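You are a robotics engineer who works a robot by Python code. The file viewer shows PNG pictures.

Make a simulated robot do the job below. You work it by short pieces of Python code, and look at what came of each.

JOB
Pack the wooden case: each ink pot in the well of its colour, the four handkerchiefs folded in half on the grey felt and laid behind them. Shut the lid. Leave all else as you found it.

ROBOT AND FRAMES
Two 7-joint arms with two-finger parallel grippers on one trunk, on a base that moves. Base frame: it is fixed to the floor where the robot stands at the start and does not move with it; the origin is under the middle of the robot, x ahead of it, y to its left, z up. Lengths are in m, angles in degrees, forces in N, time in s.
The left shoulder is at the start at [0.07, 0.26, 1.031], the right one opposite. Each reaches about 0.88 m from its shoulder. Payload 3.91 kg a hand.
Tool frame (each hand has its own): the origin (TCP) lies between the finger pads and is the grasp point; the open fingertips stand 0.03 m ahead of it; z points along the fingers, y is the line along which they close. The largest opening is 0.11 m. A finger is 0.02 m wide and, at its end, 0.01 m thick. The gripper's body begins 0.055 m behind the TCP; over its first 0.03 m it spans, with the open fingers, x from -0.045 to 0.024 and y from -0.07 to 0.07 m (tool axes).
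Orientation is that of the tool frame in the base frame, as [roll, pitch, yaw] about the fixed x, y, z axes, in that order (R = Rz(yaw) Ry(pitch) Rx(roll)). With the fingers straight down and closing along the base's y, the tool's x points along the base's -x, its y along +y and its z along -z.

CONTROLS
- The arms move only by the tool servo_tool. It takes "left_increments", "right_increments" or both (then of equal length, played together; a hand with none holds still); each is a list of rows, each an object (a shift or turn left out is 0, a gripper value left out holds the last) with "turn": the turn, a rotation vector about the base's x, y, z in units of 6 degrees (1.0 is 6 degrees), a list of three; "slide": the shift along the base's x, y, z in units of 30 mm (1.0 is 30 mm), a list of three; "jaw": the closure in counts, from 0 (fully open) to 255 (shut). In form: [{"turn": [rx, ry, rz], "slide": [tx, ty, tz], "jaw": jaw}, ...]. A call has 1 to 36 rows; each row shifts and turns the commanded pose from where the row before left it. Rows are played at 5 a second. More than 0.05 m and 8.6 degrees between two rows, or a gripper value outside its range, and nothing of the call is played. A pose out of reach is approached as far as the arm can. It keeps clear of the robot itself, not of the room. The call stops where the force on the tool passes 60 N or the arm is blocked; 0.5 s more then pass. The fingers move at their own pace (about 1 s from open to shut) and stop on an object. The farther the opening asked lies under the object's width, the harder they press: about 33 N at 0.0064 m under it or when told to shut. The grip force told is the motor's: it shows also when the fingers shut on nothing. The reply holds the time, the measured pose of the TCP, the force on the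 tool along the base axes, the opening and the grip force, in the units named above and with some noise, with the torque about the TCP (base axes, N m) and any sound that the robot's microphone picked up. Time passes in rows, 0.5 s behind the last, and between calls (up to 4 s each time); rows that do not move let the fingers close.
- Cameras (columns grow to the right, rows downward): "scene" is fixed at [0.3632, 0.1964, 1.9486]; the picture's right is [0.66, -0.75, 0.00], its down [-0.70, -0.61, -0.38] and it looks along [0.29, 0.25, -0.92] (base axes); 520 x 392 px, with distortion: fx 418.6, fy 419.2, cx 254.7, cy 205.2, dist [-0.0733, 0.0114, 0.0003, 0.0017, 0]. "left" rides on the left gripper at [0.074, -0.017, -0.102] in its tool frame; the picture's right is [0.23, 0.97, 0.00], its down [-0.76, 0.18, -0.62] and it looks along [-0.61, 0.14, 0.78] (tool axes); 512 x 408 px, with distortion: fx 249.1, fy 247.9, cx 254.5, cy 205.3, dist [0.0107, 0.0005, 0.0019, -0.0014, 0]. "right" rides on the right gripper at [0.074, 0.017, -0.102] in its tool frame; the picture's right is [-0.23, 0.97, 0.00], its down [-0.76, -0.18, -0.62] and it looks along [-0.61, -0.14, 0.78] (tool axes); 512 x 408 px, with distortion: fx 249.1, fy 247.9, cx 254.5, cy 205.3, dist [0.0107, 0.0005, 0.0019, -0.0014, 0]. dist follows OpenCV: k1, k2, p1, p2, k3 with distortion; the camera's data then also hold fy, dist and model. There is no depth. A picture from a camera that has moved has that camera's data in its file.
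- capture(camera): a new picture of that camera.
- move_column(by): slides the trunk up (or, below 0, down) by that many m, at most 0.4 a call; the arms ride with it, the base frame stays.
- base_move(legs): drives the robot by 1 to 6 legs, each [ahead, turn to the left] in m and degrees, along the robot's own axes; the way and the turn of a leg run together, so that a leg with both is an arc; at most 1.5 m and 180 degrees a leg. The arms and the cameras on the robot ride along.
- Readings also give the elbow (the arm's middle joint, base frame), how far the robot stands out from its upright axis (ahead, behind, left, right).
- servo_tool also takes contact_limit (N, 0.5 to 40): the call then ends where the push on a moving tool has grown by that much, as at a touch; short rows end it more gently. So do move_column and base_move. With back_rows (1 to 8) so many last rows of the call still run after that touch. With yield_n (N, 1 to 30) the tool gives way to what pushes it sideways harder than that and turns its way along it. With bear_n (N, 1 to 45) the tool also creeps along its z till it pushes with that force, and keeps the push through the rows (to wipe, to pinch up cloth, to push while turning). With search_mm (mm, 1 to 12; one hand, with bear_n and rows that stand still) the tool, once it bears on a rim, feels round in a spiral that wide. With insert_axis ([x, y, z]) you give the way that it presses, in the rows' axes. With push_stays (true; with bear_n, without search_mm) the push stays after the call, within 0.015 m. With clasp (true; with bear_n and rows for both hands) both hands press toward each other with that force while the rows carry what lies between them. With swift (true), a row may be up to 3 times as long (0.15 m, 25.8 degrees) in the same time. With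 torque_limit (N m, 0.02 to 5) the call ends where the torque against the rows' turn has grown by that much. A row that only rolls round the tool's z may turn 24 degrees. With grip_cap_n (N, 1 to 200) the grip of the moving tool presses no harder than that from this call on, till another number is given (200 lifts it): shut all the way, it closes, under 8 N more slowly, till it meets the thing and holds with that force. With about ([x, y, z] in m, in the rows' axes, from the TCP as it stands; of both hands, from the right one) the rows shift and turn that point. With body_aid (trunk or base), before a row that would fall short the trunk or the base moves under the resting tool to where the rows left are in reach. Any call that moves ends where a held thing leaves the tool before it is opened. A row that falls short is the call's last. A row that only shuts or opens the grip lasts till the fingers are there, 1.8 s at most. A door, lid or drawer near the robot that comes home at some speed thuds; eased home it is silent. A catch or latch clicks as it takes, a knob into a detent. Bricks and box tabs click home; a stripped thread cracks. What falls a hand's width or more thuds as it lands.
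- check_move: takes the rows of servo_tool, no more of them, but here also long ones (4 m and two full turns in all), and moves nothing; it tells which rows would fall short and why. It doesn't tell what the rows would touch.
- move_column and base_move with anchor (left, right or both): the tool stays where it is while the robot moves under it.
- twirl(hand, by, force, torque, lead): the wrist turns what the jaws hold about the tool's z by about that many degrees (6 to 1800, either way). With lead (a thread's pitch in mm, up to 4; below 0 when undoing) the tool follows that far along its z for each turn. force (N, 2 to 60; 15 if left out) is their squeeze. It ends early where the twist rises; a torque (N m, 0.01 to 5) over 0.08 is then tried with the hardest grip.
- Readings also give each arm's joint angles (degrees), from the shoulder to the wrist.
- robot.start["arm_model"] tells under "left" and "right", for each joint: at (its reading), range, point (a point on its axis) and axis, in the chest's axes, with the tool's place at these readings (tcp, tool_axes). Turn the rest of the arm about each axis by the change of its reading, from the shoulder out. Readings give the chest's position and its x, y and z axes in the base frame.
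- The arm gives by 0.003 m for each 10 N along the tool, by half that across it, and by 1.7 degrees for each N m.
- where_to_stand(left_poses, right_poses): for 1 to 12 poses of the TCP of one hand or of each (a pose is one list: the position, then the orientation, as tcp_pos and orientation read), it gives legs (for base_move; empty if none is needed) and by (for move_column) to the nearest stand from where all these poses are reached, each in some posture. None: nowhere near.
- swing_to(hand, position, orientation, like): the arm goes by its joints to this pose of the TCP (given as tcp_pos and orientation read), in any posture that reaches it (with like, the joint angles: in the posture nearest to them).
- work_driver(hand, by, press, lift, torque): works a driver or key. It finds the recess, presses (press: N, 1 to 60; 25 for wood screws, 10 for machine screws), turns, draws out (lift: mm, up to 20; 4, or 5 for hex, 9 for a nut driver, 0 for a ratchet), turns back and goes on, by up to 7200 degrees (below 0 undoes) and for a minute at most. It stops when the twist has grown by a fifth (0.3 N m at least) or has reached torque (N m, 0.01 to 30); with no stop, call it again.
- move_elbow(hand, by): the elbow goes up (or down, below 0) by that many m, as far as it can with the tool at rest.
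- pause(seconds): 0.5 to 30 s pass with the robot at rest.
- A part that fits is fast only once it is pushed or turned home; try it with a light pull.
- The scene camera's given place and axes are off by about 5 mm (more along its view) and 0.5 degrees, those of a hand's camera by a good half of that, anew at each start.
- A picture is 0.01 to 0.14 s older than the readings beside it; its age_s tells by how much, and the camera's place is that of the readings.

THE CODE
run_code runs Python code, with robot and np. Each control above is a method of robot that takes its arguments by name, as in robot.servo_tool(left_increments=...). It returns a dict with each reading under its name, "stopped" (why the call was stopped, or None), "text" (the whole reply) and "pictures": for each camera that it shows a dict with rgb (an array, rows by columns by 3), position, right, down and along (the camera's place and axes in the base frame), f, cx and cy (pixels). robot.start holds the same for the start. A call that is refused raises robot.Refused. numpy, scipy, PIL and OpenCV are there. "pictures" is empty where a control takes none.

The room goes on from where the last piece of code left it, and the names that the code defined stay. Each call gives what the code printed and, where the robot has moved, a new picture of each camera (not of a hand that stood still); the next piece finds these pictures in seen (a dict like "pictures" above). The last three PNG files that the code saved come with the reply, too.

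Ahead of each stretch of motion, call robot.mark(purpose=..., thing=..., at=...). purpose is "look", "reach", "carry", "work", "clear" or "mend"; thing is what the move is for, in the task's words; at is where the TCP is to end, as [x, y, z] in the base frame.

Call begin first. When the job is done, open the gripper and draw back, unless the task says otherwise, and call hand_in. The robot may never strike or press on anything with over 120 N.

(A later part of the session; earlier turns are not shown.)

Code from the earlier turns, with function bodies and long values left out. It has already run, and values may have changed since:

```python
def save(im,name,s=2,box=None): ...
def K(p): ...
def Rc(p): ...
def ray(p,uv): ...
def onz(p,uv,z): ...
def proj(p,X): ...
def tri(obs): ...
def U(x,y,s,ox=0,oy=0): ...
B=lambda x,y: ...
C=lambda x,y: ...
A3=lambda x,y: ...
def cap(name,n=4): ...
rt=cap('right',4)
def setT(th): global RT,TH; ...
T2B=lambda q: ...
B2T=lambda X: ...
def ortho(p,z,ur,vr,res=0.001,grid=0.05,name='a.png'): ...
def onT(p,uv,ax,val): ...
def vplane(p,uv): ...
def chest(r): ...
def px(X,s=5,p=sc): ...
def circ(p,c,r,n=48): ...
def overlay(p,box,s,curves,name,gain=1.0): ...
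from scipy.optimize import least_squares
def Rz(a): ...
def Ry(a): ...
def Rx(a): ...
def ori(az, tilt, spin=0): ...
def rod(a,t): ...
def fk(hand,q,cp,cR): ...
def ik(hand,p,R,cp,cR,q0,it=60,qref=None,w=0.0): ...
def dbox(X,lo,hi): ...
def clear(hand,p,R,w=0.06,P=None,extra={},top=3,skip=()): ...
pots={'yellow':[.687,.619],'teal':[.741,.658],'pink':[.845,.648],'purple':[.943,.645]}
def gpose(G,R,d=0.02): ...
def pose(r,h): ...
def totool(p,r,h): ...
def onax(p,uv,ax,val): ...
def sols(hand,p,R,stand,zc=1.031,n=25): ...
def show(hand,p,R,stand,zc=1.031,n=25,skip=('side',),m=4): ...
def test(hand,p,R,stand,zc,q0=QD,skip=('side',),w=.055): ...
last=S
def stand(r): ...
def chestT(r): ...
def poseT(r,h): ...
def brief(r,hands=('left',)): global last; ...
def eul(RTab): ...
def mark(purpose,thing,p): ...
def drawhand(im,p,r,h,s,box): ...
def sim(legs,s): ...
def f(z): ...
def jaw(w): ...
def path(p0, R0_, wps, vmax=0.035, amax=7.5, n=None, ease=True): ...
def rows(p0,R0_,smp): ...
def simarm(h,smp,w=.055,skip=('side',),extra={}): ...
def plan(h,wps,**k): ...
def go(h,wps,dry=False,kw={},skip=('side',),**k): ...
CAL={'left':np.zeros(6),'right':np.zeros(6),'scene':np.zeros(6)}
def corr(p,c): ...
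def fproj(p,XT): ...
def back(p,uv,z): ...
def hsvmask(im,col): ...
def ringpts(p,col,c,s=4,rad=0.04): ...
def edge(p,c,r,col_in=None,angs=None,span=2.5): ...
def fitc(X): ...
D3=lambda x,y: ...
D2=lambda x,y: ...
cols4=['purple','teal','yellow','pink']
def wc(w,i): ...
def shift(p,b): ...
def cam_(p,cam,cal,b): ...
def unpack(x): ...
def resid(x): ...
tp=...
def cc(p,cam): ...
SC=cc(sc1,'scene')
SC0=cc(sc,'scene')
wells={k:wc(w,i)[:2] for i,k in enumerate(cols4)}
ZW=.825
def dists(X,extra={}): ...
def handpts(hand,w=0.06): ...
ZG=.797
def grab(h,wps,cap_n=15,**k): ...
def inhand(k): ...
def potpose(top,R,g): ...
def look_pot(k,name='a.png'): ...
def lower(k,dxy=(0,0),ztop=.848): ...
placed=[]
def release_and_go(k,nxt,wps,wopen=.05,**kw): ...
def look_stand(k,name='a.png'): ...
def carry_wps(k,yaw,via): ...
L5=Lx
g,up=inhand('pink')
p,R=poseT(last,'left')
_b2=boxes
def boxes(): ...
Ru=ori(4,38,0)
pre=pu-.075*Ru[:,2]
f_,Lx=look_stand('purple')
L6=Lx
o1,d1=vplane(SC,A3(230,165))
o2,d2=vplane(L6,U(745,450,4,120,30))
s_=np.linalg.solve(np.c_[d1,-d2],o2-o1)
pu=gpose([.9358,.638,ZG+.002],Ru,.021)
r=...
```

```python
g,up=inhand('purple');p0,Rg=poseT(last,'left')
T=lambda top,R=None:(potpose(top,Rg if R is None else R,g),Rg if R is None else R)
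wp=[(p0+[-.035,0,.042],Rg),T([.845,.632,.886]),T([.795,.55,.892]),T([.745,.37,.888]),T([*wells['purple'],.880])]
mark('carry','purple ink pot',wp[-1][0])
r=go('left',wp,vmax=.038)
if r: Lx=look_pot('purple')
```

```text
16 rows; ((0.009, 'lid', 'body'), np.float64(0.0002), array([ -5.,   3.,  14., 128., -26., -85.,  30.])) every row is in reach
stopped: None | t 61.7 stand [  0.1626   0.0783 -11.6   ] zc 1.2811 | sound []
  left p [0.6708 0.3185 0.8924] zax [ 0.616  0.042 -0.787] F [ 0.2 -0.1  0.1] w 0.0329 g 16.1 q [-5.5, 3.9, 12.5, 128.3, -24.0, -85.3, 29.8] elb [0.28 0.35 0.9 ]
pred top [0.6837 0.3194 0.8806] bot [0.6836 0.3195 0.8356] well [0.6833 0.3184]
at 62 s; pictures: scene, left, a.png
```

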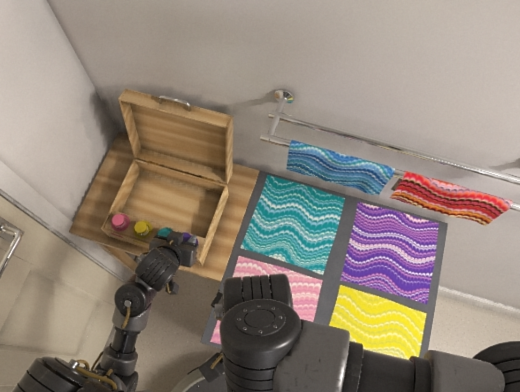

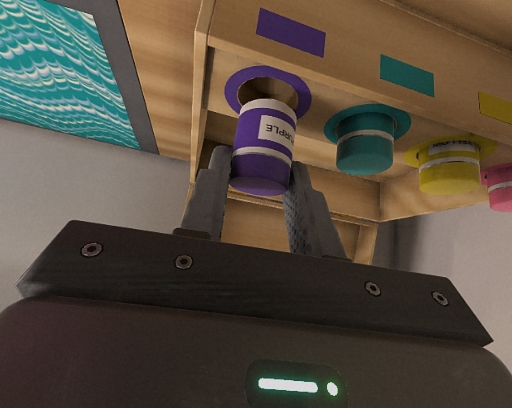

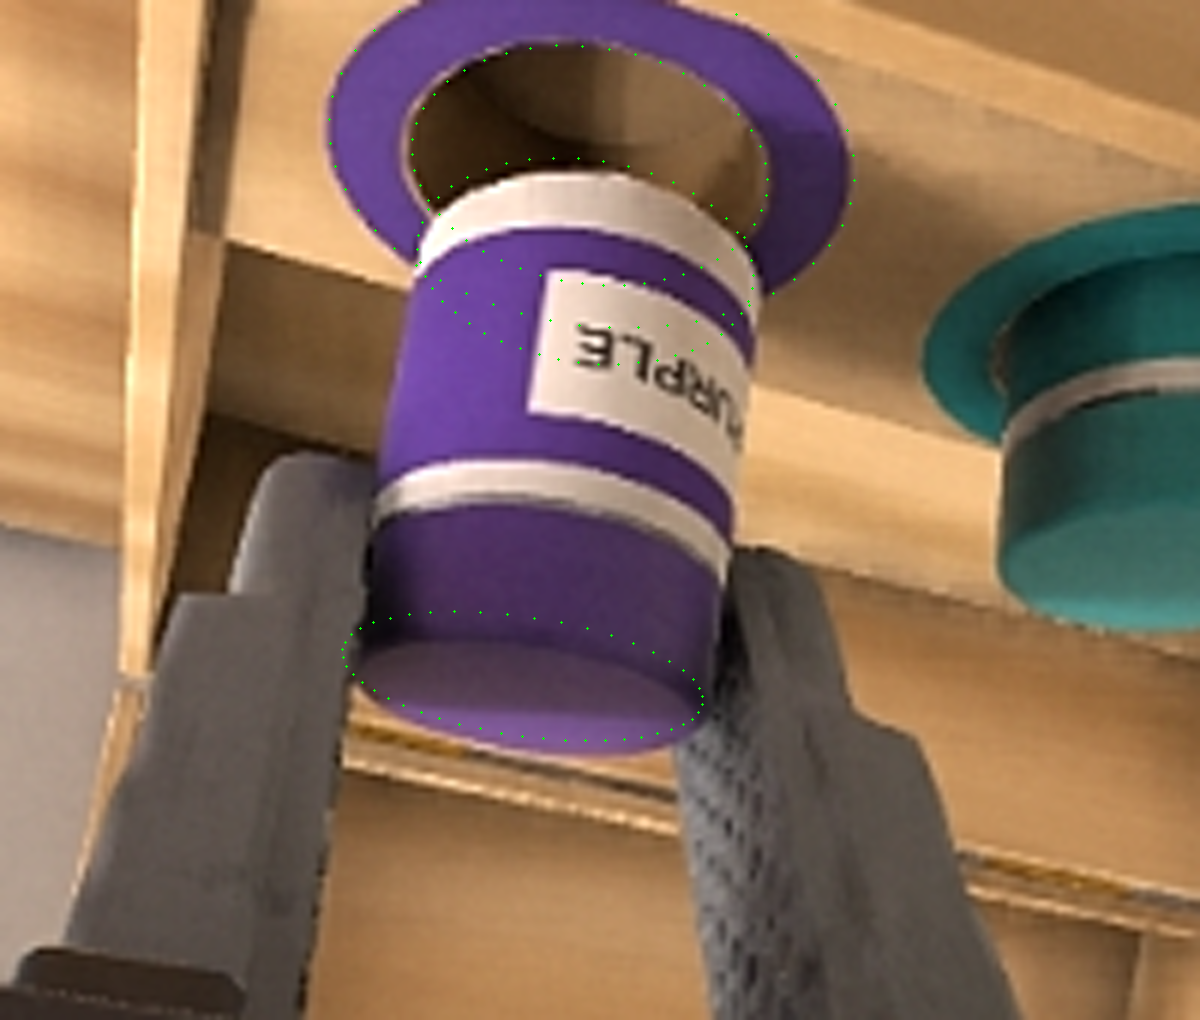

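```python
E=lambda x,y:U(x,y,6,170,70)
topuv=np.array([E(*a) for a in [(385,652),(440,641),(520,643),(600,657),(660,682),(365,690),(420,722),(500,748),(580,756),(660,745)]])
botuv=np.array([E(*a) for a in [(425,235),(470,190),(560,169),(650,187),(720,228),(755,285)]])
p,R=poseT(last,'left')
def ring3(c,n,r):
    a=np.cross(n,[0,1,0]);a/=np.linalg.norm(a);b=np.cross(n,a);t=np.linspace(0,2*np.pi,720);return c+r*(np.outer(np.cos(t),a)+np.outer(np.sin(t),b))
def res(x):
    gg=g+[x[0],x[3],x[1]];uu=Ry(np.degrees(x[2]))@up;top=p+R@gg;n=R@uu
    A=fproj(Lx,ring3(top,n,.0169));Bq=fproj(Lx,ring3(top-.0447*n,n,.017))
    return np.r_[[np.linalg.norm(A-q,axis=1).min() for q in topuv],[np.linalg.norm(Bq-q,axis=1).min() for q in botuv],x[2]/.04,x[3]/.0005]
s_=least_squares(res,[-.001,-.001,0,0],x_scale=[1e-3,1e-3,.02,1e-3],diff_step=None,method='lm');print(s_.x,np.round(s_.fun,2))
x_=s_.x;gg=g+[x_[0],x_[3],x_[1]];uu=Ry(np.degrees(x_[2]))@up;print(p+R@gg,R@uu,p+R@gg-.045*R@uu,wells['purple'])
print(fitc(back(Lx,edge(Lx,np.r_[wells['purple'],ZW],.027,angs=np.linspace(80,280,40),span=2),ZW)))
```

```text
[-0.0007 -0.0021  0.0277  0.0002] [1.41 0.5  0.08 0.47 0.02 1.07 0.33 0.58 0.42 0.63 0.22 0.1  0.71 0.17 0.41 0.38 0.69 0.47]
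[0.6829 0.3196 0.8827] [ 0.0296 -0.0006  0.9996] [0.6816 0.3196 0.8377] [0.6833 0.3184]
[0.6838 0.3182 0.0269]
at 62 s; pictures: none, as the robot has not moved
```

```python
g,up=gg,Ry(np.degrees(x_[2])*.7)@up
p,R=poseT(last,'left');bot=p+R@g-.045*(R@up);d=np.r_[wells['purple']+[.0002,0]-bot[:2],0]
t=p+d;t[2]=p[2]-((p+R@g)[2]-.848)
mark('carry','purple ink pot',t)
smp=[(np.r_[t[:2],z],R,None) for z in np.linspace(p[2],t[2],9)[1:]]
r=robot.servo_tool(left_increments=rows(p,R,smp),contact_limit=5);brief(r)
p,R=poseT(r,'left');print('pot top',p+R@g)
```

```text
stopped: stopped in row 8 (left hand): the force on the tool changed by as much as was asked; the commanded pose now lies on the row's line, as far along as the tool got | t 64.1 stand [  0.1626   0.0783 -11.6   ] zc 1.281 | sound []
  left p [0.6725 0.3174 0.862 ] zax [ 0.616  0.042 -0.787] F [ 0.  -0.4  0.7] w 0.0329 g 16.4 q [-7.2, 20.7, -2.3, 123.9, -21.7, -79.2, 49.8] elb [0.3  0.45 0.93]
pot top [0.6846 0.3184 0.8523]
at 64 s; pictures: scene, left
```

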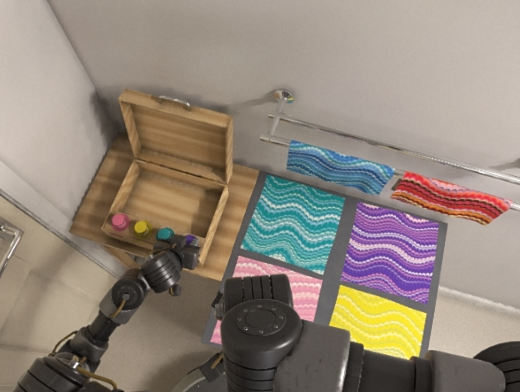

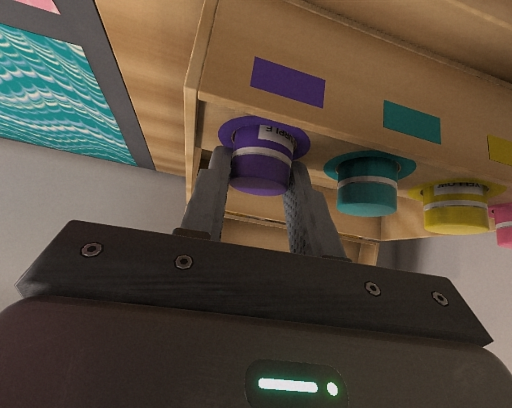

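```python
def cori(h,tilt=0,lean=0,yaw=0):
    # closing along u, camera outward; tilt: fingers point away from robot; lean: fingers point to +v
    return Rz(yaw)@Rx(lean)@Ry(-tilt)@ori(-90 if h=='left' else 90,0)
st=stand(last)
QL=np.array([0,10,0,100,0,-100,-80.]);QR=np.array([0,10,0,100,0,-100,-80.])
for nm,u,z,tilt in (('pre',.48,.83,0),('pinch',.48,.788,0),('top',.57,.90,10),('end',.70,.795,0)):
    for h,v in (('left',.168),('right',-.053)):
        print(nm,h,*test(h,np.array([u,v,z]),cori(h,tilt),st,1.281,q0=QL,skip=('felt',),w=.03))
pR=np.array([.48,-.053,.84]);q,e=ik('right',pR,cori('right'),*chestT(last),QR,it=100,qref=np.array([0,15,0,100,0,-100,-80.]),w=.2);print(q,e)
q0=np.array(last['right_joint angles'])
for s in np.linspace(0,1,11):
    P,A,t,R=fk('right',q0+(q-q0)*s,*chestT(last));print(round(s,1),t,P[3],P[5],clear('right',t,R,.11,P,top=2))
```

```text
pre left [ -12    6  -25  129    0 -113  -53] 0.0143 [0.24 0.35 0.91] [(0.127, 'side', 'fing'), (0.151, 'cR', 'body')]
pre right [  -2   -2  -32  116   -7 -113  -63] 0.0172 [ 0.2  -0.16  0.9 ] [(0.273, 'side', 'fing'), (0.327, 'cR', 'bump')]
pinch left [ -12    5  -24  122   -2 -109  -52] 0.0 [0.24 0.35 0.91] [(0.12, 'side', 'fing'), (0.141, 'cF', 'body')]
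pinch right [  -1   -2  -33  110   -7 -110  -63] 0.0 [ 0.2  -0.17  0.9 ] [(0.259, 'side', 'body'), (0.322, 'cF', 'bump')]
top left [  -1    6  -23  130    0 -113  -55] 0.0318 [0.31 0.34 0.9 ] [(0.118, 'cR', 'fing'), (0.119, 'cF', 'fing')]
top right [   9   -6  -30  114   -9 -113  -64] 0.0214 [ 0.28 -0.15  0.92] [(0.267, 'rail', 'body'), (0.271, 'side', 'fing')]
end left [  16   -2   -9   90    3 -106  -72] 0.0 [0.41 0.27 0.93] [(0.023, 'side', 'fing'), (0.061, 'cR', 'cam')]
end right [ 29 -14 -22  65  -3 -97 -73] 0.0 [ 0.4  -0.13  0.98] [(0.12, 'rail', 'wr'), (0.23, 'side', 'bump')]
[  -3.158    -2.1911  -31.1292  117.7304   -8.2515 -113.      -62.7263] 0.024295758510018497
0.0 [0.4795 0.0561 1.2774] [ 0.4426 -0.1951  1.5564] [0.4797 0.0561 1.4674] [(0.387, 'rail', 'fing'), (0.465, 'bwall', 'wr')]
0.1 [0.4917 0.1192 1.2454] [ 0.4987 -0.2071  1.4887] [0.4968 0.0615 1.4263] [(0.368, 'rail', 'bump'), (0.436, 'cR', 'fing')]
0.2 [0.4988 0.1792 1.2387] [ 0.5378 -0.216   1.4094] [0.5085 0.0638 1.3893] [(0.352, 'rail', 'bump'), (0.402, 'bwall', 'upper')]
0.3 [0.5163 0.2217 1.2521] [ 0.5575 -0.2212  1.3229] [0.518  0.062  1.3551] [(0.297, 'rail', 'upper'), (0.382, 'bwall', 'upper')]
0.4 [0.5536 0.236  1.2684] [ 0.5568 -0.2226  1.2338] [0.5268 0.0554 1.3211] [(0.266, 'rail', 'upper'), (0.383, 'bwall', 'upper')]
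0.5 [0.6078 0.2184 1.2648] [ 0.5355 -0.2201  1.1471] [0.5351 0.0439 1.2843] [(0.228, 'rail', 'fing'), (0.324, 'felt', 'upper')]
0.6 [0.6623 0.1729 1.2231] [ 0.4947 -0.2139  1.0678] [0.5409 0.0279 1.2417] [(0.157, 'rail', 'fing'), (0.245, 'felt', 'upper')]
0.7 [0.6925 0.1099 1.1391] [ 0.4365 -0.2044  1.0002] [0.5409 0.0082 1.1919] [(0.14, 'rail', 'fing'), (0.178, 'felt', 'upper')]
0.8 [0.6757 0.043  1.0257] [ 0.3641 -0.1923  0.9482] [ 0.531  -0.0141  1.1349] [(0.144, 'felt', 'upper'), (0.153, 'rail', 'fing')]
0.9 [ 0.6012 -0.0153  0.9097] [ 0.2814 -0.1782  0.915 ] [ 0.5069 -0.0376  1.0732] [(0.092, 'felt', 'fing'), (0.226, 'rail', 'fing')]
1.0 [ 0.4757 -0.0568  0.8216] [ 0.193  -0.1633  0.9026] [ 0.4655 -0.0613  1.0113] [(0.036, 'felt', 'fing'), (0.262, 'side', 'fing')]
at 64 s; pictures: none, as the robot has not moved
```

```python
p,R=poseT(last,'left');mark('clear','purple ink pot',p+[-.012,0,.04])
r=robot.servo_tool(left_increments=[{'jaw':jaw(.046)}]+rows(p,R,[(p+[-.002,0,.014],R,None),(p+[-.012,0,.04],R,None)]));brief(r);placed.append('purple')
pR=np.array([.575,-.053,.86]);RR=cori('right',10)
q,e=ik('right',pR,RR,*chestT(last),QR,it=100,qref=np.array([5,12,0,100,0,-100,-80.]),w=.2);print(q,e)
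q0=np.array(last['right_joint angles']);PL=fk('left',last['left_joint angles'],*chestT(last))
okk=True
for s in np.linspace(0,1,11):
    P,A,t,R=fk('right',q0+(q-q0)*s,*chestT(last));c=clear('right',t,R,.11,P,top=1);dl=min(np.linalg.norm(a-b) for a in (t,P[5]) for b in (PL[2],PL[0][5],PL[0][4]));print(round(s,1),t,c,round(dl,2));okk&=(c[0][0]>.05 and dl>.19)
if okk and e<1e-3:
    mark('reach','pink handkerchief',pR)
    r=robot.swing_to(hand='right',position=T2B(pR).tolist(),orientation=eul(RR),like=q.tolist());brief(r,('left','right'))
```

```text
stopped: None | t 65.4 stand [  0.1626   0.0783 -11.6   ] zc 1.2809 | sound []
  left p [0.6609 0.3169 0.9015] zax [ 0.616  0.04  -0.787] F [ 0.2 -0.1  0.2] w 0.0459 g 0.0 q [-5.6, -0.7, 16.0, 131.1, -25.3, -87.1, 25.5] elb [0.28 0.32 0.9 ]
[  10.3011   -4.9547  -31.6734  109.367    -6.275  -111.4824  -63.6662] 9.879947928917417e-05
0.0 [0.4801 0.0558 1.278 ] [(0.387, 'rail', 'fing')] 0.35
0.1 [0.4949 0.1221 1.2532] [(0.368, 'rail', 'fing')] 0.28
0.2 [0.506  0.1844 1.2533] [(0.354, 'rail', 'bump')] 0.24
0.3 [0.5273 0.2286 1.2732] [(0.312, 'rail', 'upper')] 0.24
0.4 [0.5681 0.244  1.2966] [(0.273, 'rail', 'upper')] 0.25
0.5 [0.6265 0.227  1.3015] [(0.237, 'rail', 'fing')] 0.28
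0.6 [0.6883 0.1814 1.2695] [(0.153, 'rail', 'fing')] 0.29
0.7 [0.7308 0.1175 1.1941] [(0.098, 'rail', 'fing')] 0.3
0.8 [0.732  0.0491 1.0845] [(0.1, 'rail', 'fing')] 0.32
0.9 [ 0.6792 -0.0108  0.9636] [(0.134, 'rail', 'fing')] 0.33
1.0 [ 0.575 -0.053  0.86 ] [(0.061, 'felt', 'fing')] 0.36
stopped: None | t 71.1 stand [  0.1626   0.0783 -11.6   ] zc 1.2811 | sound []
  left p [0.6605 0.3169 0.9017] zax [ 0.616  0.042 -0.787] F [0.  0.1 0.3] w 0.0459 g 0.2 q [-5.7, -0.3, 15.7, 131.1, -25.6, -87.2, 26.2] elb [0.28 0.33 0.9 ]
  right p [ 0.5748 -0.0531  0.8597] zax [ 0.177  0.003 -0.984] F [ 0.6  0.2 -0.2] w 0.1099 g 0.1 q [10.4, -4.5, -32.3, 109.5, -4.9, -111.2, -64.2] elb [ 0.28 -0.17  0.92]
at 71 s; pictures: scene, right, left
```

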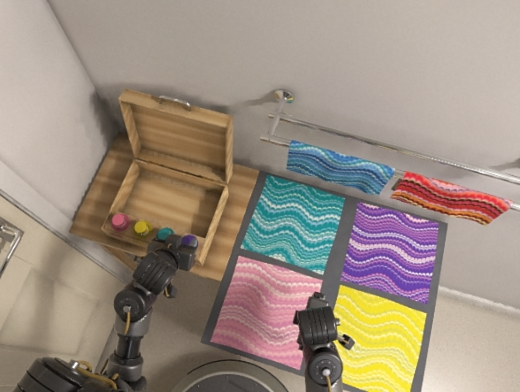

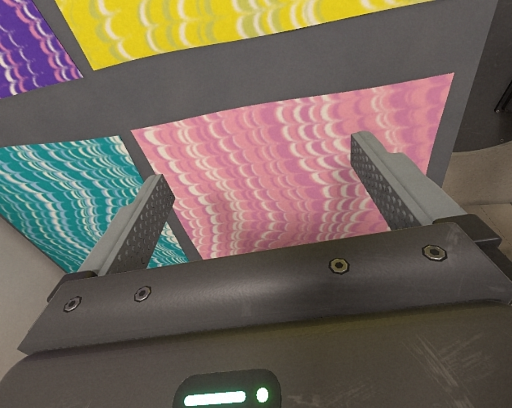

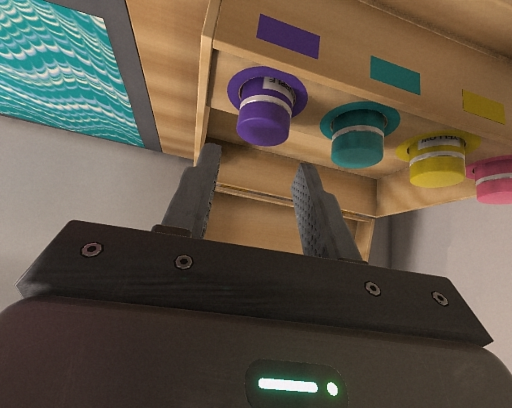

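```python
L7=cc(cap('left',3),'left');rt3=cap('right',3);rr3=last
overlay(L7,(210,50,512,220),4,[circ(L7,[*wells[k],.85],.017) for k in cols4],'a.png',1.3)
save(rt3['rgb'],'b.png',3,(0,0,512,280))
ortho(SC0,.759,(0.43,1.02),(-0.40,0.22),0.0005,name='c.png');
```

```text
at 71 s; pictures: a.png, b.png, c.png
```

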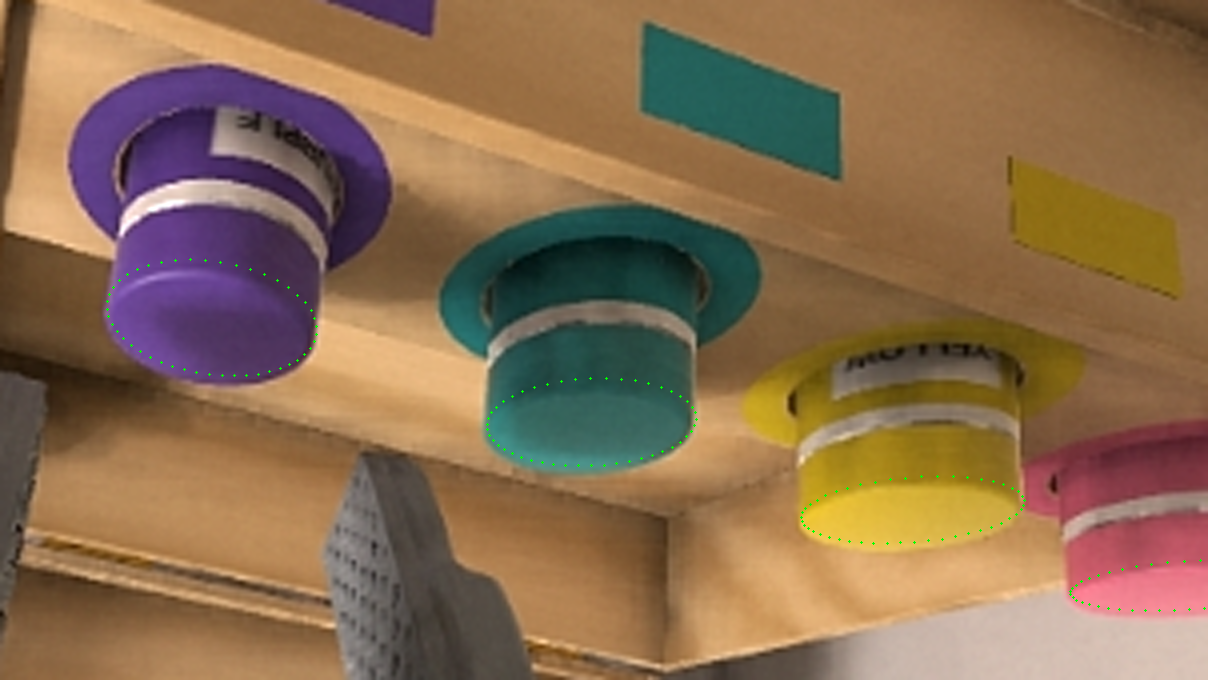

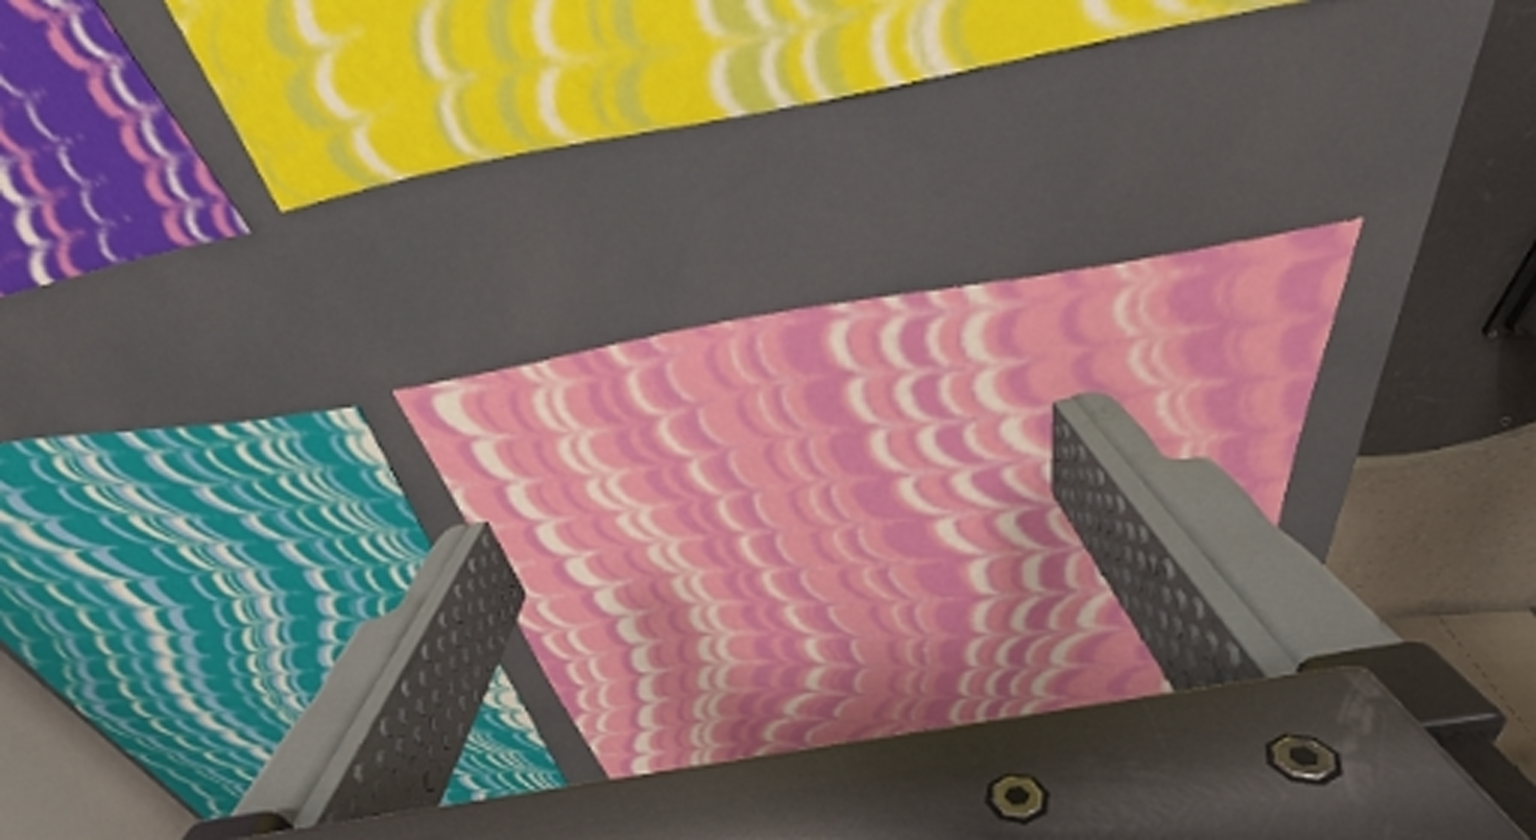

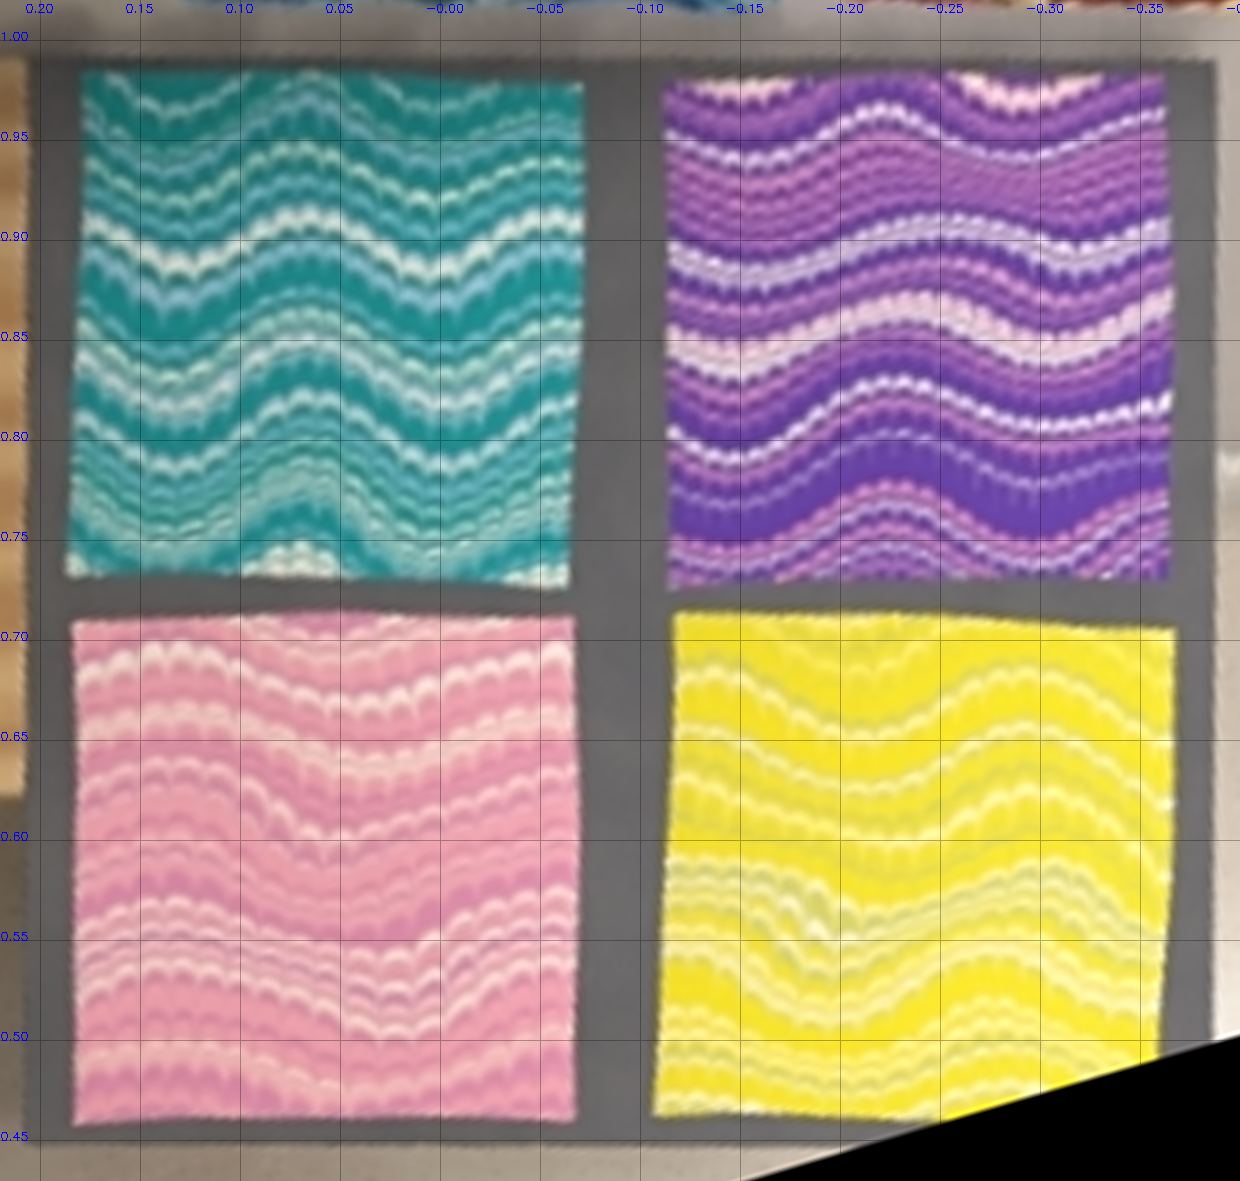

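```python
O=lambda x,y:np.array([1.02-y*.0005,.22-x*.0005])
CL={'pink':dict(NL=O(73,1126),NR=O(576,1122),FL=O(72,621),FR=O(574,616)),
'yellow':dict(NL=O(653,1116),NR=np.array([.457,-.357]),FL=O(673,612),FR=O(1176,628)),
'teal':dict(NL=O(66,576),NR=O(568,589),FL=O(83,70),FR=O(584,83)),
'purple':dict(NL=O(668,589),NR=O(1168,579),FL=O(664,80),FR=O(1164,72))}
ro=[(CL['pink']['NR'],A3(1364,217)),(CL['pink']['FR'],A3(394,390)),(CL['teal']['NR'],A3(357,406)),(CL['yellow']['FL'],A3(282,213)),(CL['purple']['NL'],A3(250,233))]
ro0=[(CL['pink']['NL'],A3(1512,130)),(CL['pink']['NR'],A3(966,460)),(CL['yellow']['NL'],A3(904,503))]
for X_,uv in ro: print(X_,back(rt3,[uv],.759)[0])
tips=[(-1,.01,A3(487,523)),(-1,-.01,A3(524,595)),(1,.01,A3(1053,402)),(1,-.01,A3(1053,492))]
def res(x):
    c=x[:6];r=[c[:3]/.005,c[3:]/.003,[(x[6]-.759)/.002],x[7:9]/.002]
    for X_,uv in ro: r.append((back(corr(rt3,c),[uv],x[6])[0,:2]-X_-x[7:9])/.0008)
    for X_,uv in ro0: r.append((back(corr(rt,c),[uv],x[6])[0,:2]-X_-x[7:9])/.0015)
    t,R=poseT(rr3,'right')
    for s,xx,uv in tips: r.append((fproj(corr(rt3,c),t+R@[xx+np.sign(xx)*tp[0],s*(.055+tp[1]),.03+tp[2]])[0]-uv)/1.0)
    return np.concatenate(r)
s_=least_squares(res,np.r_[np.zeros(6),.759,0,0],x_scale=1e-3);print(s_.x,np.round(s_.fun,1));CAL['right']=s_.x[:6]
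print('yellow NR',back(cc(rt,'right'),[A3(574,684)],.759))
```

```text
[ 0.459 -0.068] [ 0.4547 -0.0649  0.759 ]
[ 0.712 -0.067] [ 0.7093 -0.0658  0.759 ]
[ 0.7255 -0.064 ] [ 0.7253 -0.063   0.759 ]
[ 0.714  -0.1165] [ 0.7125 -0.1168  0.759 ]
[ 0.7255 -0.114 ] [ 0.7256 -0.1143  0.759 ]
[-0.      0.0033 -0.004  -0.0007 -0.0014  0.0019  0.7592 -0.0023  0.0008] [-0.   0.7 -0.8 -0.2 -0.5  0.6  0.1 -1.1  0.4 -0.2  1.1 -2.2  0.3  0.7  0.2 -0.4 -0.7  1.4 -0.7  0.4 -0.8 -0.1  1.   0.1 -0.2 -0.2 -0.8  0.6 -0.2  0.3  0.5
 -0.1  0.6]
yellow NR [[ 0.4494 -0.357   0.759 ]]
at 71 s; pictures: none, as the robot has not moved
```

```python
HH=('left','right');ZF=.759
def plan2(wl,wr,vmax=.035,amax=7.5,n=None,ease=True):
    W={'left':wl,'right':wr};P0_={h:poseT(last,h) for h in HH}
    if n is None: n=max(len(path(*P0_[h],W[h],vmax,amax,None,ease)) for h in HH)
    smp={h:path(*P0_[h],W[h],vmax,amax,n,ease) for h in HH}
    return {h+'_increments':rows(*P0_[h],smp[h]) for h in HH},smp
def go2(wl,wr,dry=False,kw={},pre=[],post=[],skip=('felt','side'),**k):
    a,smp=plan2(wl,wr,**k);c=robot.check_move(**a)['text']
    print(len(smp['left']),'rows',[simarm(h,smp[h],w=.01,skip=skip) for h in HH],c)
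    if dry or 'fall short' in c: print('not moved');return None
    a={k_:pre+v+post for k_,v in a.items()}
    r=robot.servo_tool(**a,**kw);brief(r,HH);return r
pl=np.array([.583,.168,ZF+.034]);pr=np.array([.583,-.056,ZF+.034])
mark('reach','pink handkerchief',pl)
r=go2([([.625,.235,.89],cori('left',12,10,55),.04),([.587,.172,.835],cori('left',5,0,8),.04),(pl,cori('left'),.04)],[([.582,-.056,.82],cori('right',3),.04),(pr,cori('right'),.04)])
```

```text
19 rows [((0.022, 'pot_purple', 'fing'), np.float64(0.0773), array([   0.,   -0.,  -15.,  110.,   -0., -111.,  -63.])), ((0.236, 'rail', 'wr'), np.float64(0.0), array([  11.,   -7.,  -28.,   94.,   -4., -107.,  -69.]))] left hand would fall short: row 4, 5, 6, 7, 8, 9, 10, 11, 12, 13, 14, 15, 16, 17, 18, 19 (row 4: the arm would meet the robot's body; short by 0.005 m and 3.0 degrees; another posture of the arm reaches the last pose; with body_aid the robot looks for a place from which the rows are in reach)
not moved
at 71 s; pictures: scene
```

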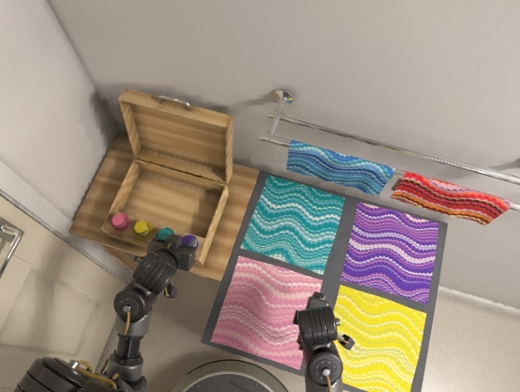

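```python
def sp(tilt,a): return Ry(-tilt)@ori(a,0)
r=go2([([.63,.24,.885],sp(36,-40),.04),([.605,.185,.85],sp(27,-80),.04),([.588,.169,.818],cori('left',9),.04),(pl,cori('left'),.04)],[([.582,-.056,.82],cori('right',3),.04),(pr,cori('right'),.04)],amax=8.2)
```

```text
17 rows [((0.021, 'pot_purple', 'fing'), np.float64(0.0001), array([   0.,  -14.,    6.,  109.,  -38., -112.,  -49.])), ((0.236, 'rail', 'wr'), np.float64(0.0001), array([  11.,   -7.,  -28.,   94.,   -4., -107.,  -69.]))] every row is in reach
stopped: None | t 75.7 stand [  0.1626   0.0783 -11.6   ] zc 1.2814 | sound []
  left p [0.5832 0.1683 0.7929] zax [ 0.     0.005 -1.   ] F [ 0.2 -0.3  0.5] w 0.0418 g 0.0 q [-0.2, -3.1, -10.4, 110.0, -9.5, -110.8, -59.3] elb [0.31 0.29 0.9 ]
  right p [ 0.5832 -0.0559  0.7931] zax [-0.005 -0.005 -1.   ] F [ 0.5 -0.1 -0.4] w 0.0402 g 0.1 q [11.7, -7.5, -27.7, 93.3, -4.2, -107.6, -68.8] elb [ 0.29 -0.15  0.92]
at 76 s; pictures: scene, right, left
```

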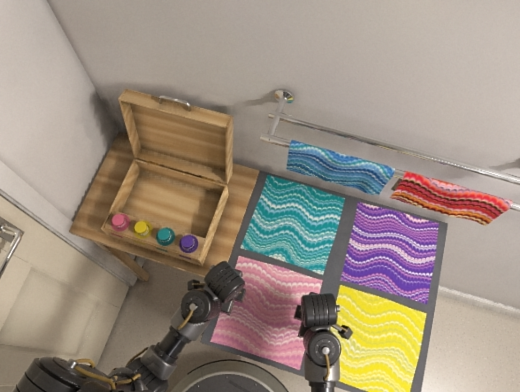

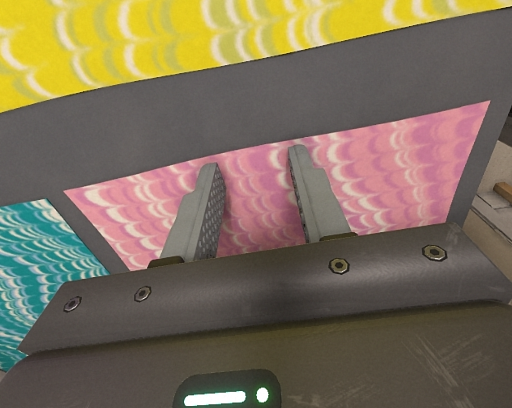

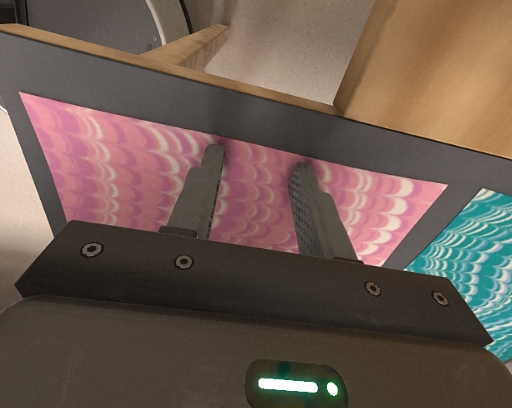

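```python
Lc=cc(seen['left'],'left');Rc_=cc(seen['right'],'right')
a=back(Lc,[(19,92),(448,184)],ZF);b=back(Rc_,[(490,100),(63,190)],ZF);print(a,a.mean(0),b,b.mean(0))
Z={'slide':[0,0,0]}
def pinch(thing,N=5,cap_n=25):
    mark('work',thing,poseT(last,'left')[0]-[0,0,.004])
    rw=[Z,Z,Z,{'jaw':255},Z]
    r=robot.servo_tool(left_increments=rw,right_increments=rw,bear_n=N,grip_cap_n=cap_n);brief(r,HH);return r
if abs(a.mean(0)[0]-.5832)<.003 and abs(b.mean(0)[0]-.5832)<.003:
    r=pinch('pink handkerchief');print(r['text'][:600])
```

```text
[[0.4561 0.1821 0.759 ]
 [0.7079 0.1831 0.759 ]] [0.582  0.1826 0.759 ] [[ 0.4559 -0.0658  0.759 ]
 [ 0.7089 -0.0659  0.759 ]] [ 0.5824 -0.0659  0.759 ]
stopped: None | t 78.2 stand [  0.1626   0.0783 -11.6   ] zc 1.2814 | sound []
  left p [0.5826 0.1676 0.7913] zax [ 0.002  0.003 -1.   ] F [-1.9 -0.8  5.9] w 0.0019 g 33.2 q [-0.2, -3.1, -10.5, 109.7, -9.6, -110.3, -59.0] elb [0.31 0.29 0.9 ]
  right p [ 0.5824 -0.0558  0.7913] zax [ 0.    -0.003 -1.   ] F [0.1 0.3 4.5] w 0.0019 g 33.1 q [11.5, -7.4, -27.8, 93.3, -4.3, -107.0, -68.6] elb [ 0.29 -0.15  0.92]
time_s: 78.2
left_tcp_pos: [0.4661, 0.3876, 0.7913]
left_orientation: [179.9, -0.2, 113.8]
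left_contact_force: [-1.4, -1.5, 5.9]
left_mean force: [-0.22, -0.37, 4.33]
left_ft_torque: [0.02, 0.02, 0.02]
left_width: 0.0019
left_finger_force: 33.2
left_joint angles: [-0.2, -3.1, -10.5, 109.7, -9.6, -110.3, -59.0]
left_elbow: [0.166, 0.386, 0.904]
right_tcp_pos: [0.5557, 0.183, 0.7913]
right_orientation: [-180.0, -0.2, -66.3]
right_contact_force: [0.0, 0.3, 4.5]
right_mean force: [0.19, -0.2, 4.25]
right_ft_torque: [0.0, 0.11, 0.01]
right_width: 0.0019
right_finger_force: 33.1
right_joint angles:
at 78 s; pictures: scene, right, left
```

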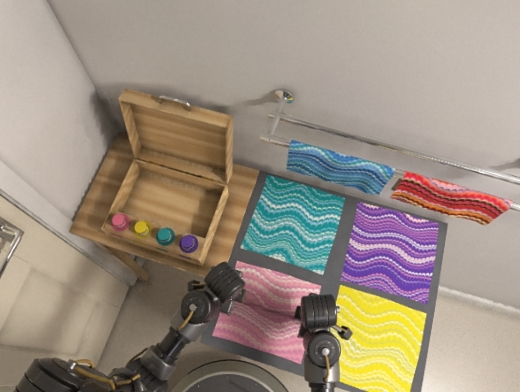

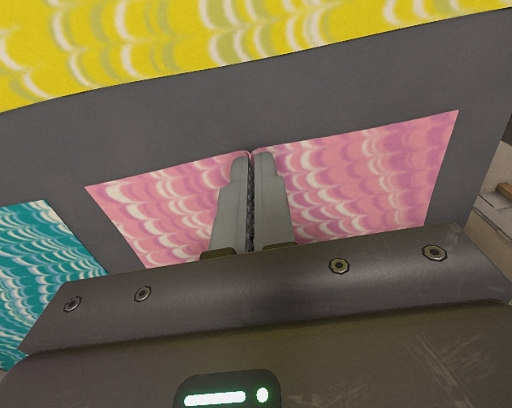

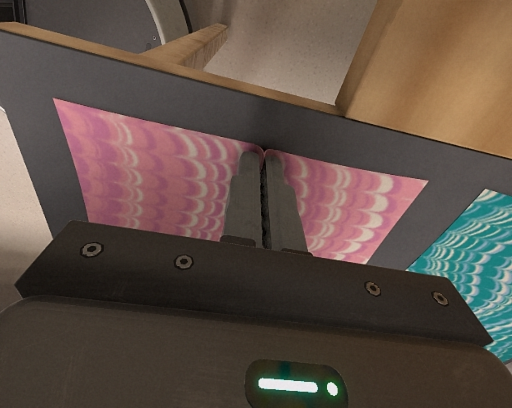

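```python
Lc=cc(cap('left',3),'left');Rc_=cc(cap('right',3),'right')
print(back(Lc,[(53,98),(429,181)],.761),back(Rc_,[(459,110),(84,186)],.761))
save(np.clip(Lc['rgb']*1.4,0,255).astype(np.uint8),'a.png',8,(200,120,330,240))
save(np.clip(Rc_['rgb']*1.4,0,255).astype(np.uint8),'b.png',8,(190,120,320,240))
def scene_o(ur=(.43,1.0),vr=(-.40,.22),z=.761,name='c.png',res=.0006):
    s=cc(cap('scene',3),'scene');ortho(s,z,ur,vr,res,name=name);return s
scene_o((.43,.8),(-.15,.25),res=.0005);
```

```text
[[0.4738 0.1837 0.761 ]
 [0.6903 0.1834 0.761 ]] [[ 0.4727 -0.066   0.761 ]
 [ 0.6902 -0.0671  0.761 ]]
at 78 s; pictures: a.png, b.png, c.png
```

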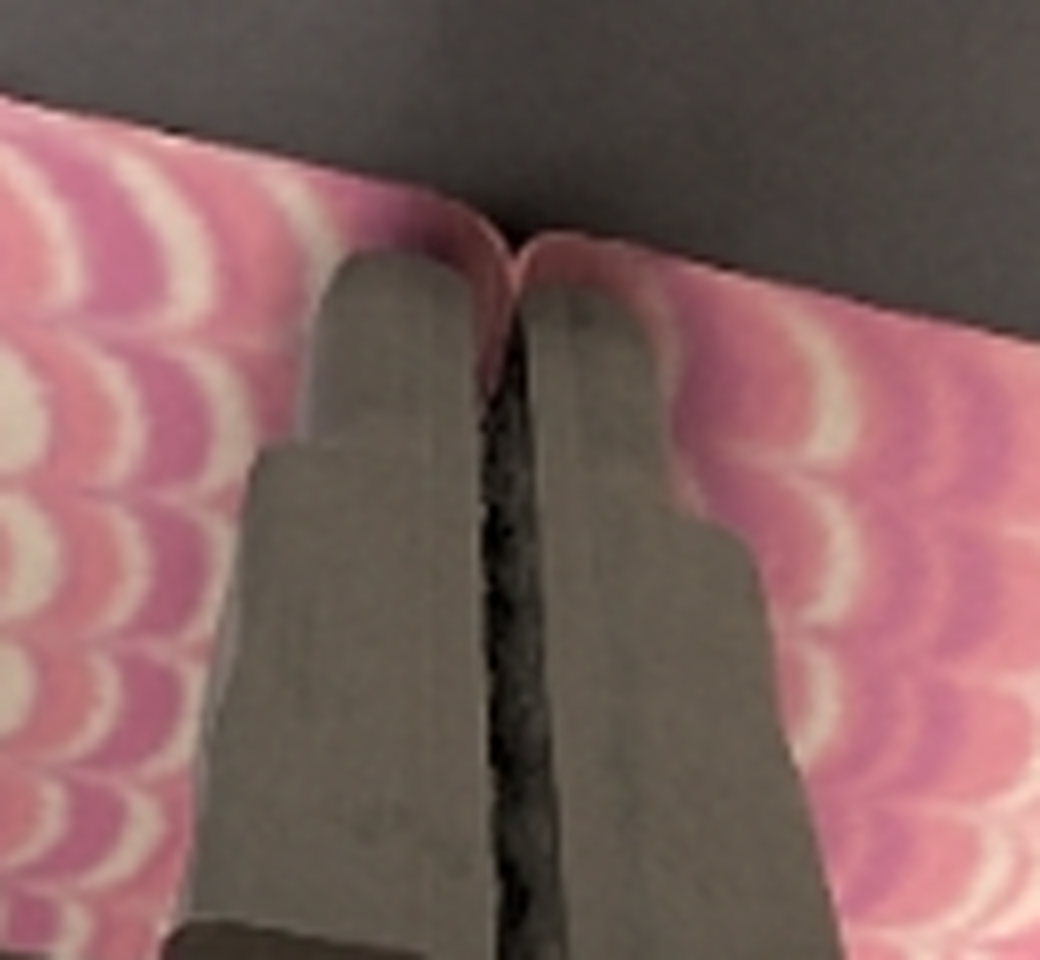

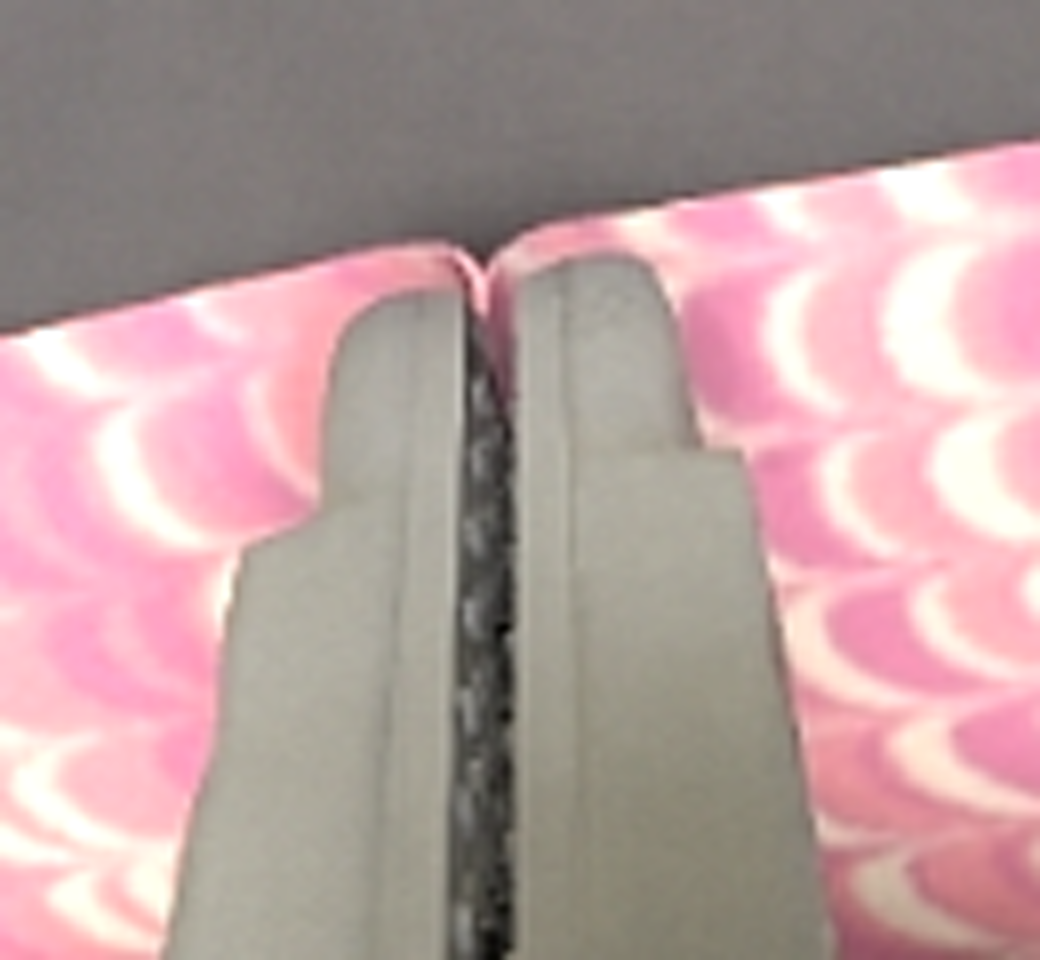

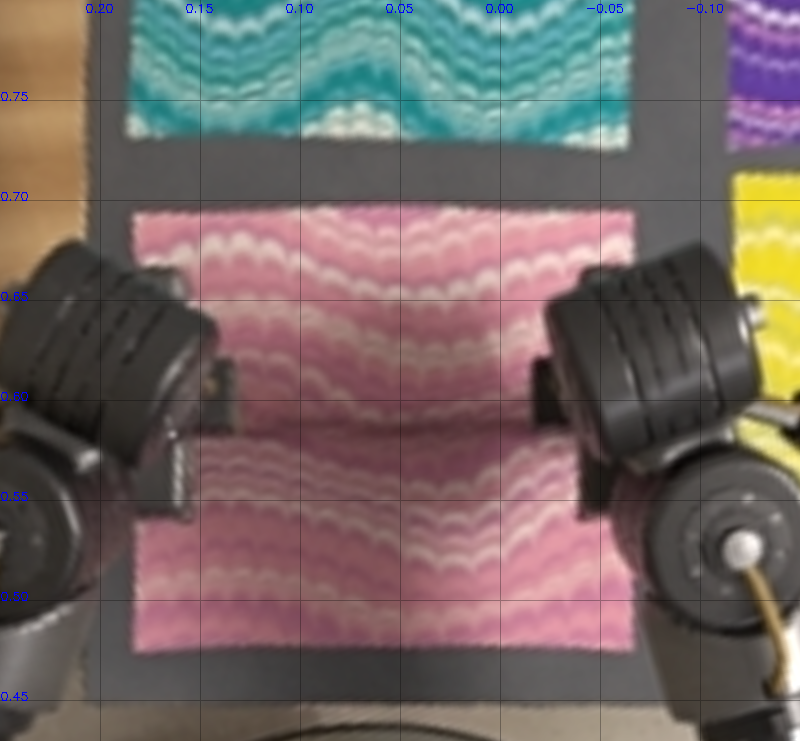

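```python
def tipw(h,u,v,z,tilt=0,lean=0,w=None,yaw=0):
    R=cori(h,tilt,lean,yaw);return (np.array([u,v,z])-.03*R[:,2],R,w)
def both(pts,vl,vr,du=(0,0)):
    return [tipw('left',p[0]+du[0],vl,*p[1:]) for p in pts],[tipw('right',p[0]+du[1],vr,*p[1:]) for p in pts]
def tips_():
    o=[]
    for h in HH: p,R=poseT(last,h);o.append(p+.03*R[:,2])
    return np.array(o)
vl,vr=.168,-.056
wl,wr=both([(.592,.80,8),(.63,.85,18),(.675,.873,22)],vl,vr)
mark('work','pink handkerchief',wl[-1][0])
r=go2(wl,wr,vmax=.022)
```

```text
9 rows [((0.09, 'cR', 'body'), np.float64(0.0001), array([   9.,    3.,  -15.,  120.,  -14., -109.,  -51.])), ((0.188, 'rail', 'body'), np.float64(0.0001), array([  20.,   -5.,  -32.,  103.,   -5., -102.,  -63.]))] every row is in reach
stopped: None | t 81.1 stand [  0.1626   0.0783 -11.6   ] zc 1.2814 | sound []
  left p [0.6636 0.1679 0.8987] zax [ 0.371  0.001 -0.928] F [-0.4 -0.   0.2] w 0.0019 g 32.8 q [9.0, 3.1, -15.4, 120.2, -13.6, -109.1, -50.8] elb [0.37 0.31 0.91]
  right p [ 0.6647 -0.056   0.8983] zax [ 0.371  0.001 -0.928] F [0.3 0.4 0. ] w 0.0019 g 33.3 q [20.0, -4.9, -31.8, 102.7, -6.2, -102.0, -62.7] elb [ 0.34 -0.17  0.94]
at 81 s; pictures: scene, right, left
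```

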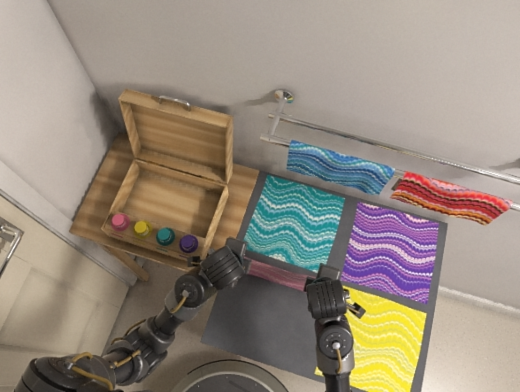

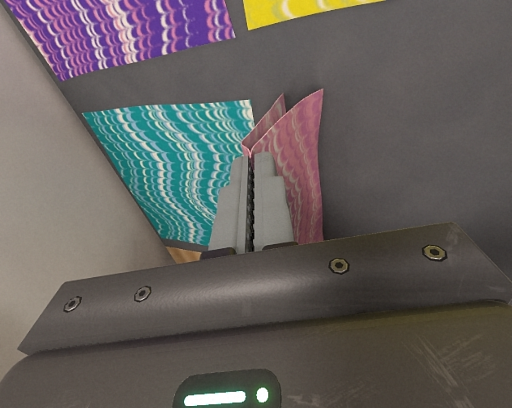

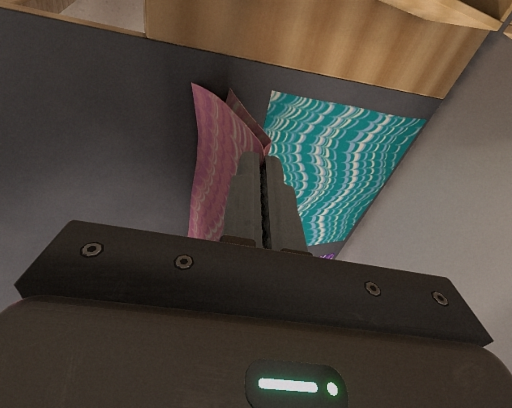

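```python
Lc=cc(cap('left',3),'left');Rc_=cc(cap('right',3),'right')
for z in (.761,.77): print(back(Lc,[(191,82),(230,89)],z),back(Rc_,[(323,88),(284,93)],z))
print(onT(Lc,(191,82),1,.183),onT(Lc,(230,89),1,.183),onT(Rc_,(323,88),1,-.067),onT(Rc_,(284,93),1,-.067),tips_())
save(np.clip(Lc['rgb']*1.8,0,255).astype(np.uint8),'a.png',5,(150,60,330,250))
save(np.clip(Rc_['rgb']*1.5,0,255).astype(np.uint8),'b.png',5,(190,60,370,250))
```

```text
[[0.6547 0.1825 0.761 ]
 [0.6892 0.1813 0.761 ]] [[ 0.6544 -0.0656  0.761 ]
 [ 0.6885 -0.0656  0.761 ]]
[[0.6529 0.1849 0.77  ]
 [0.6859 0.1838 0.77  ]] [[ 0.6527 -0.0682  0.77  ]
 [ 0.6855 -0.0682  0.77  ]]
[0.6543 0.183  0.7629] [0.6869 0.183  0.7672] [ 0.6535 -0.067   0.7658] [ 0.6868 -0.067   0.766 ] [[ 0.6747  0.168   0.8708]
 [ 0.6759 -0.056   0.8704]]
at 81 s; pictures: a.png, b.png
```

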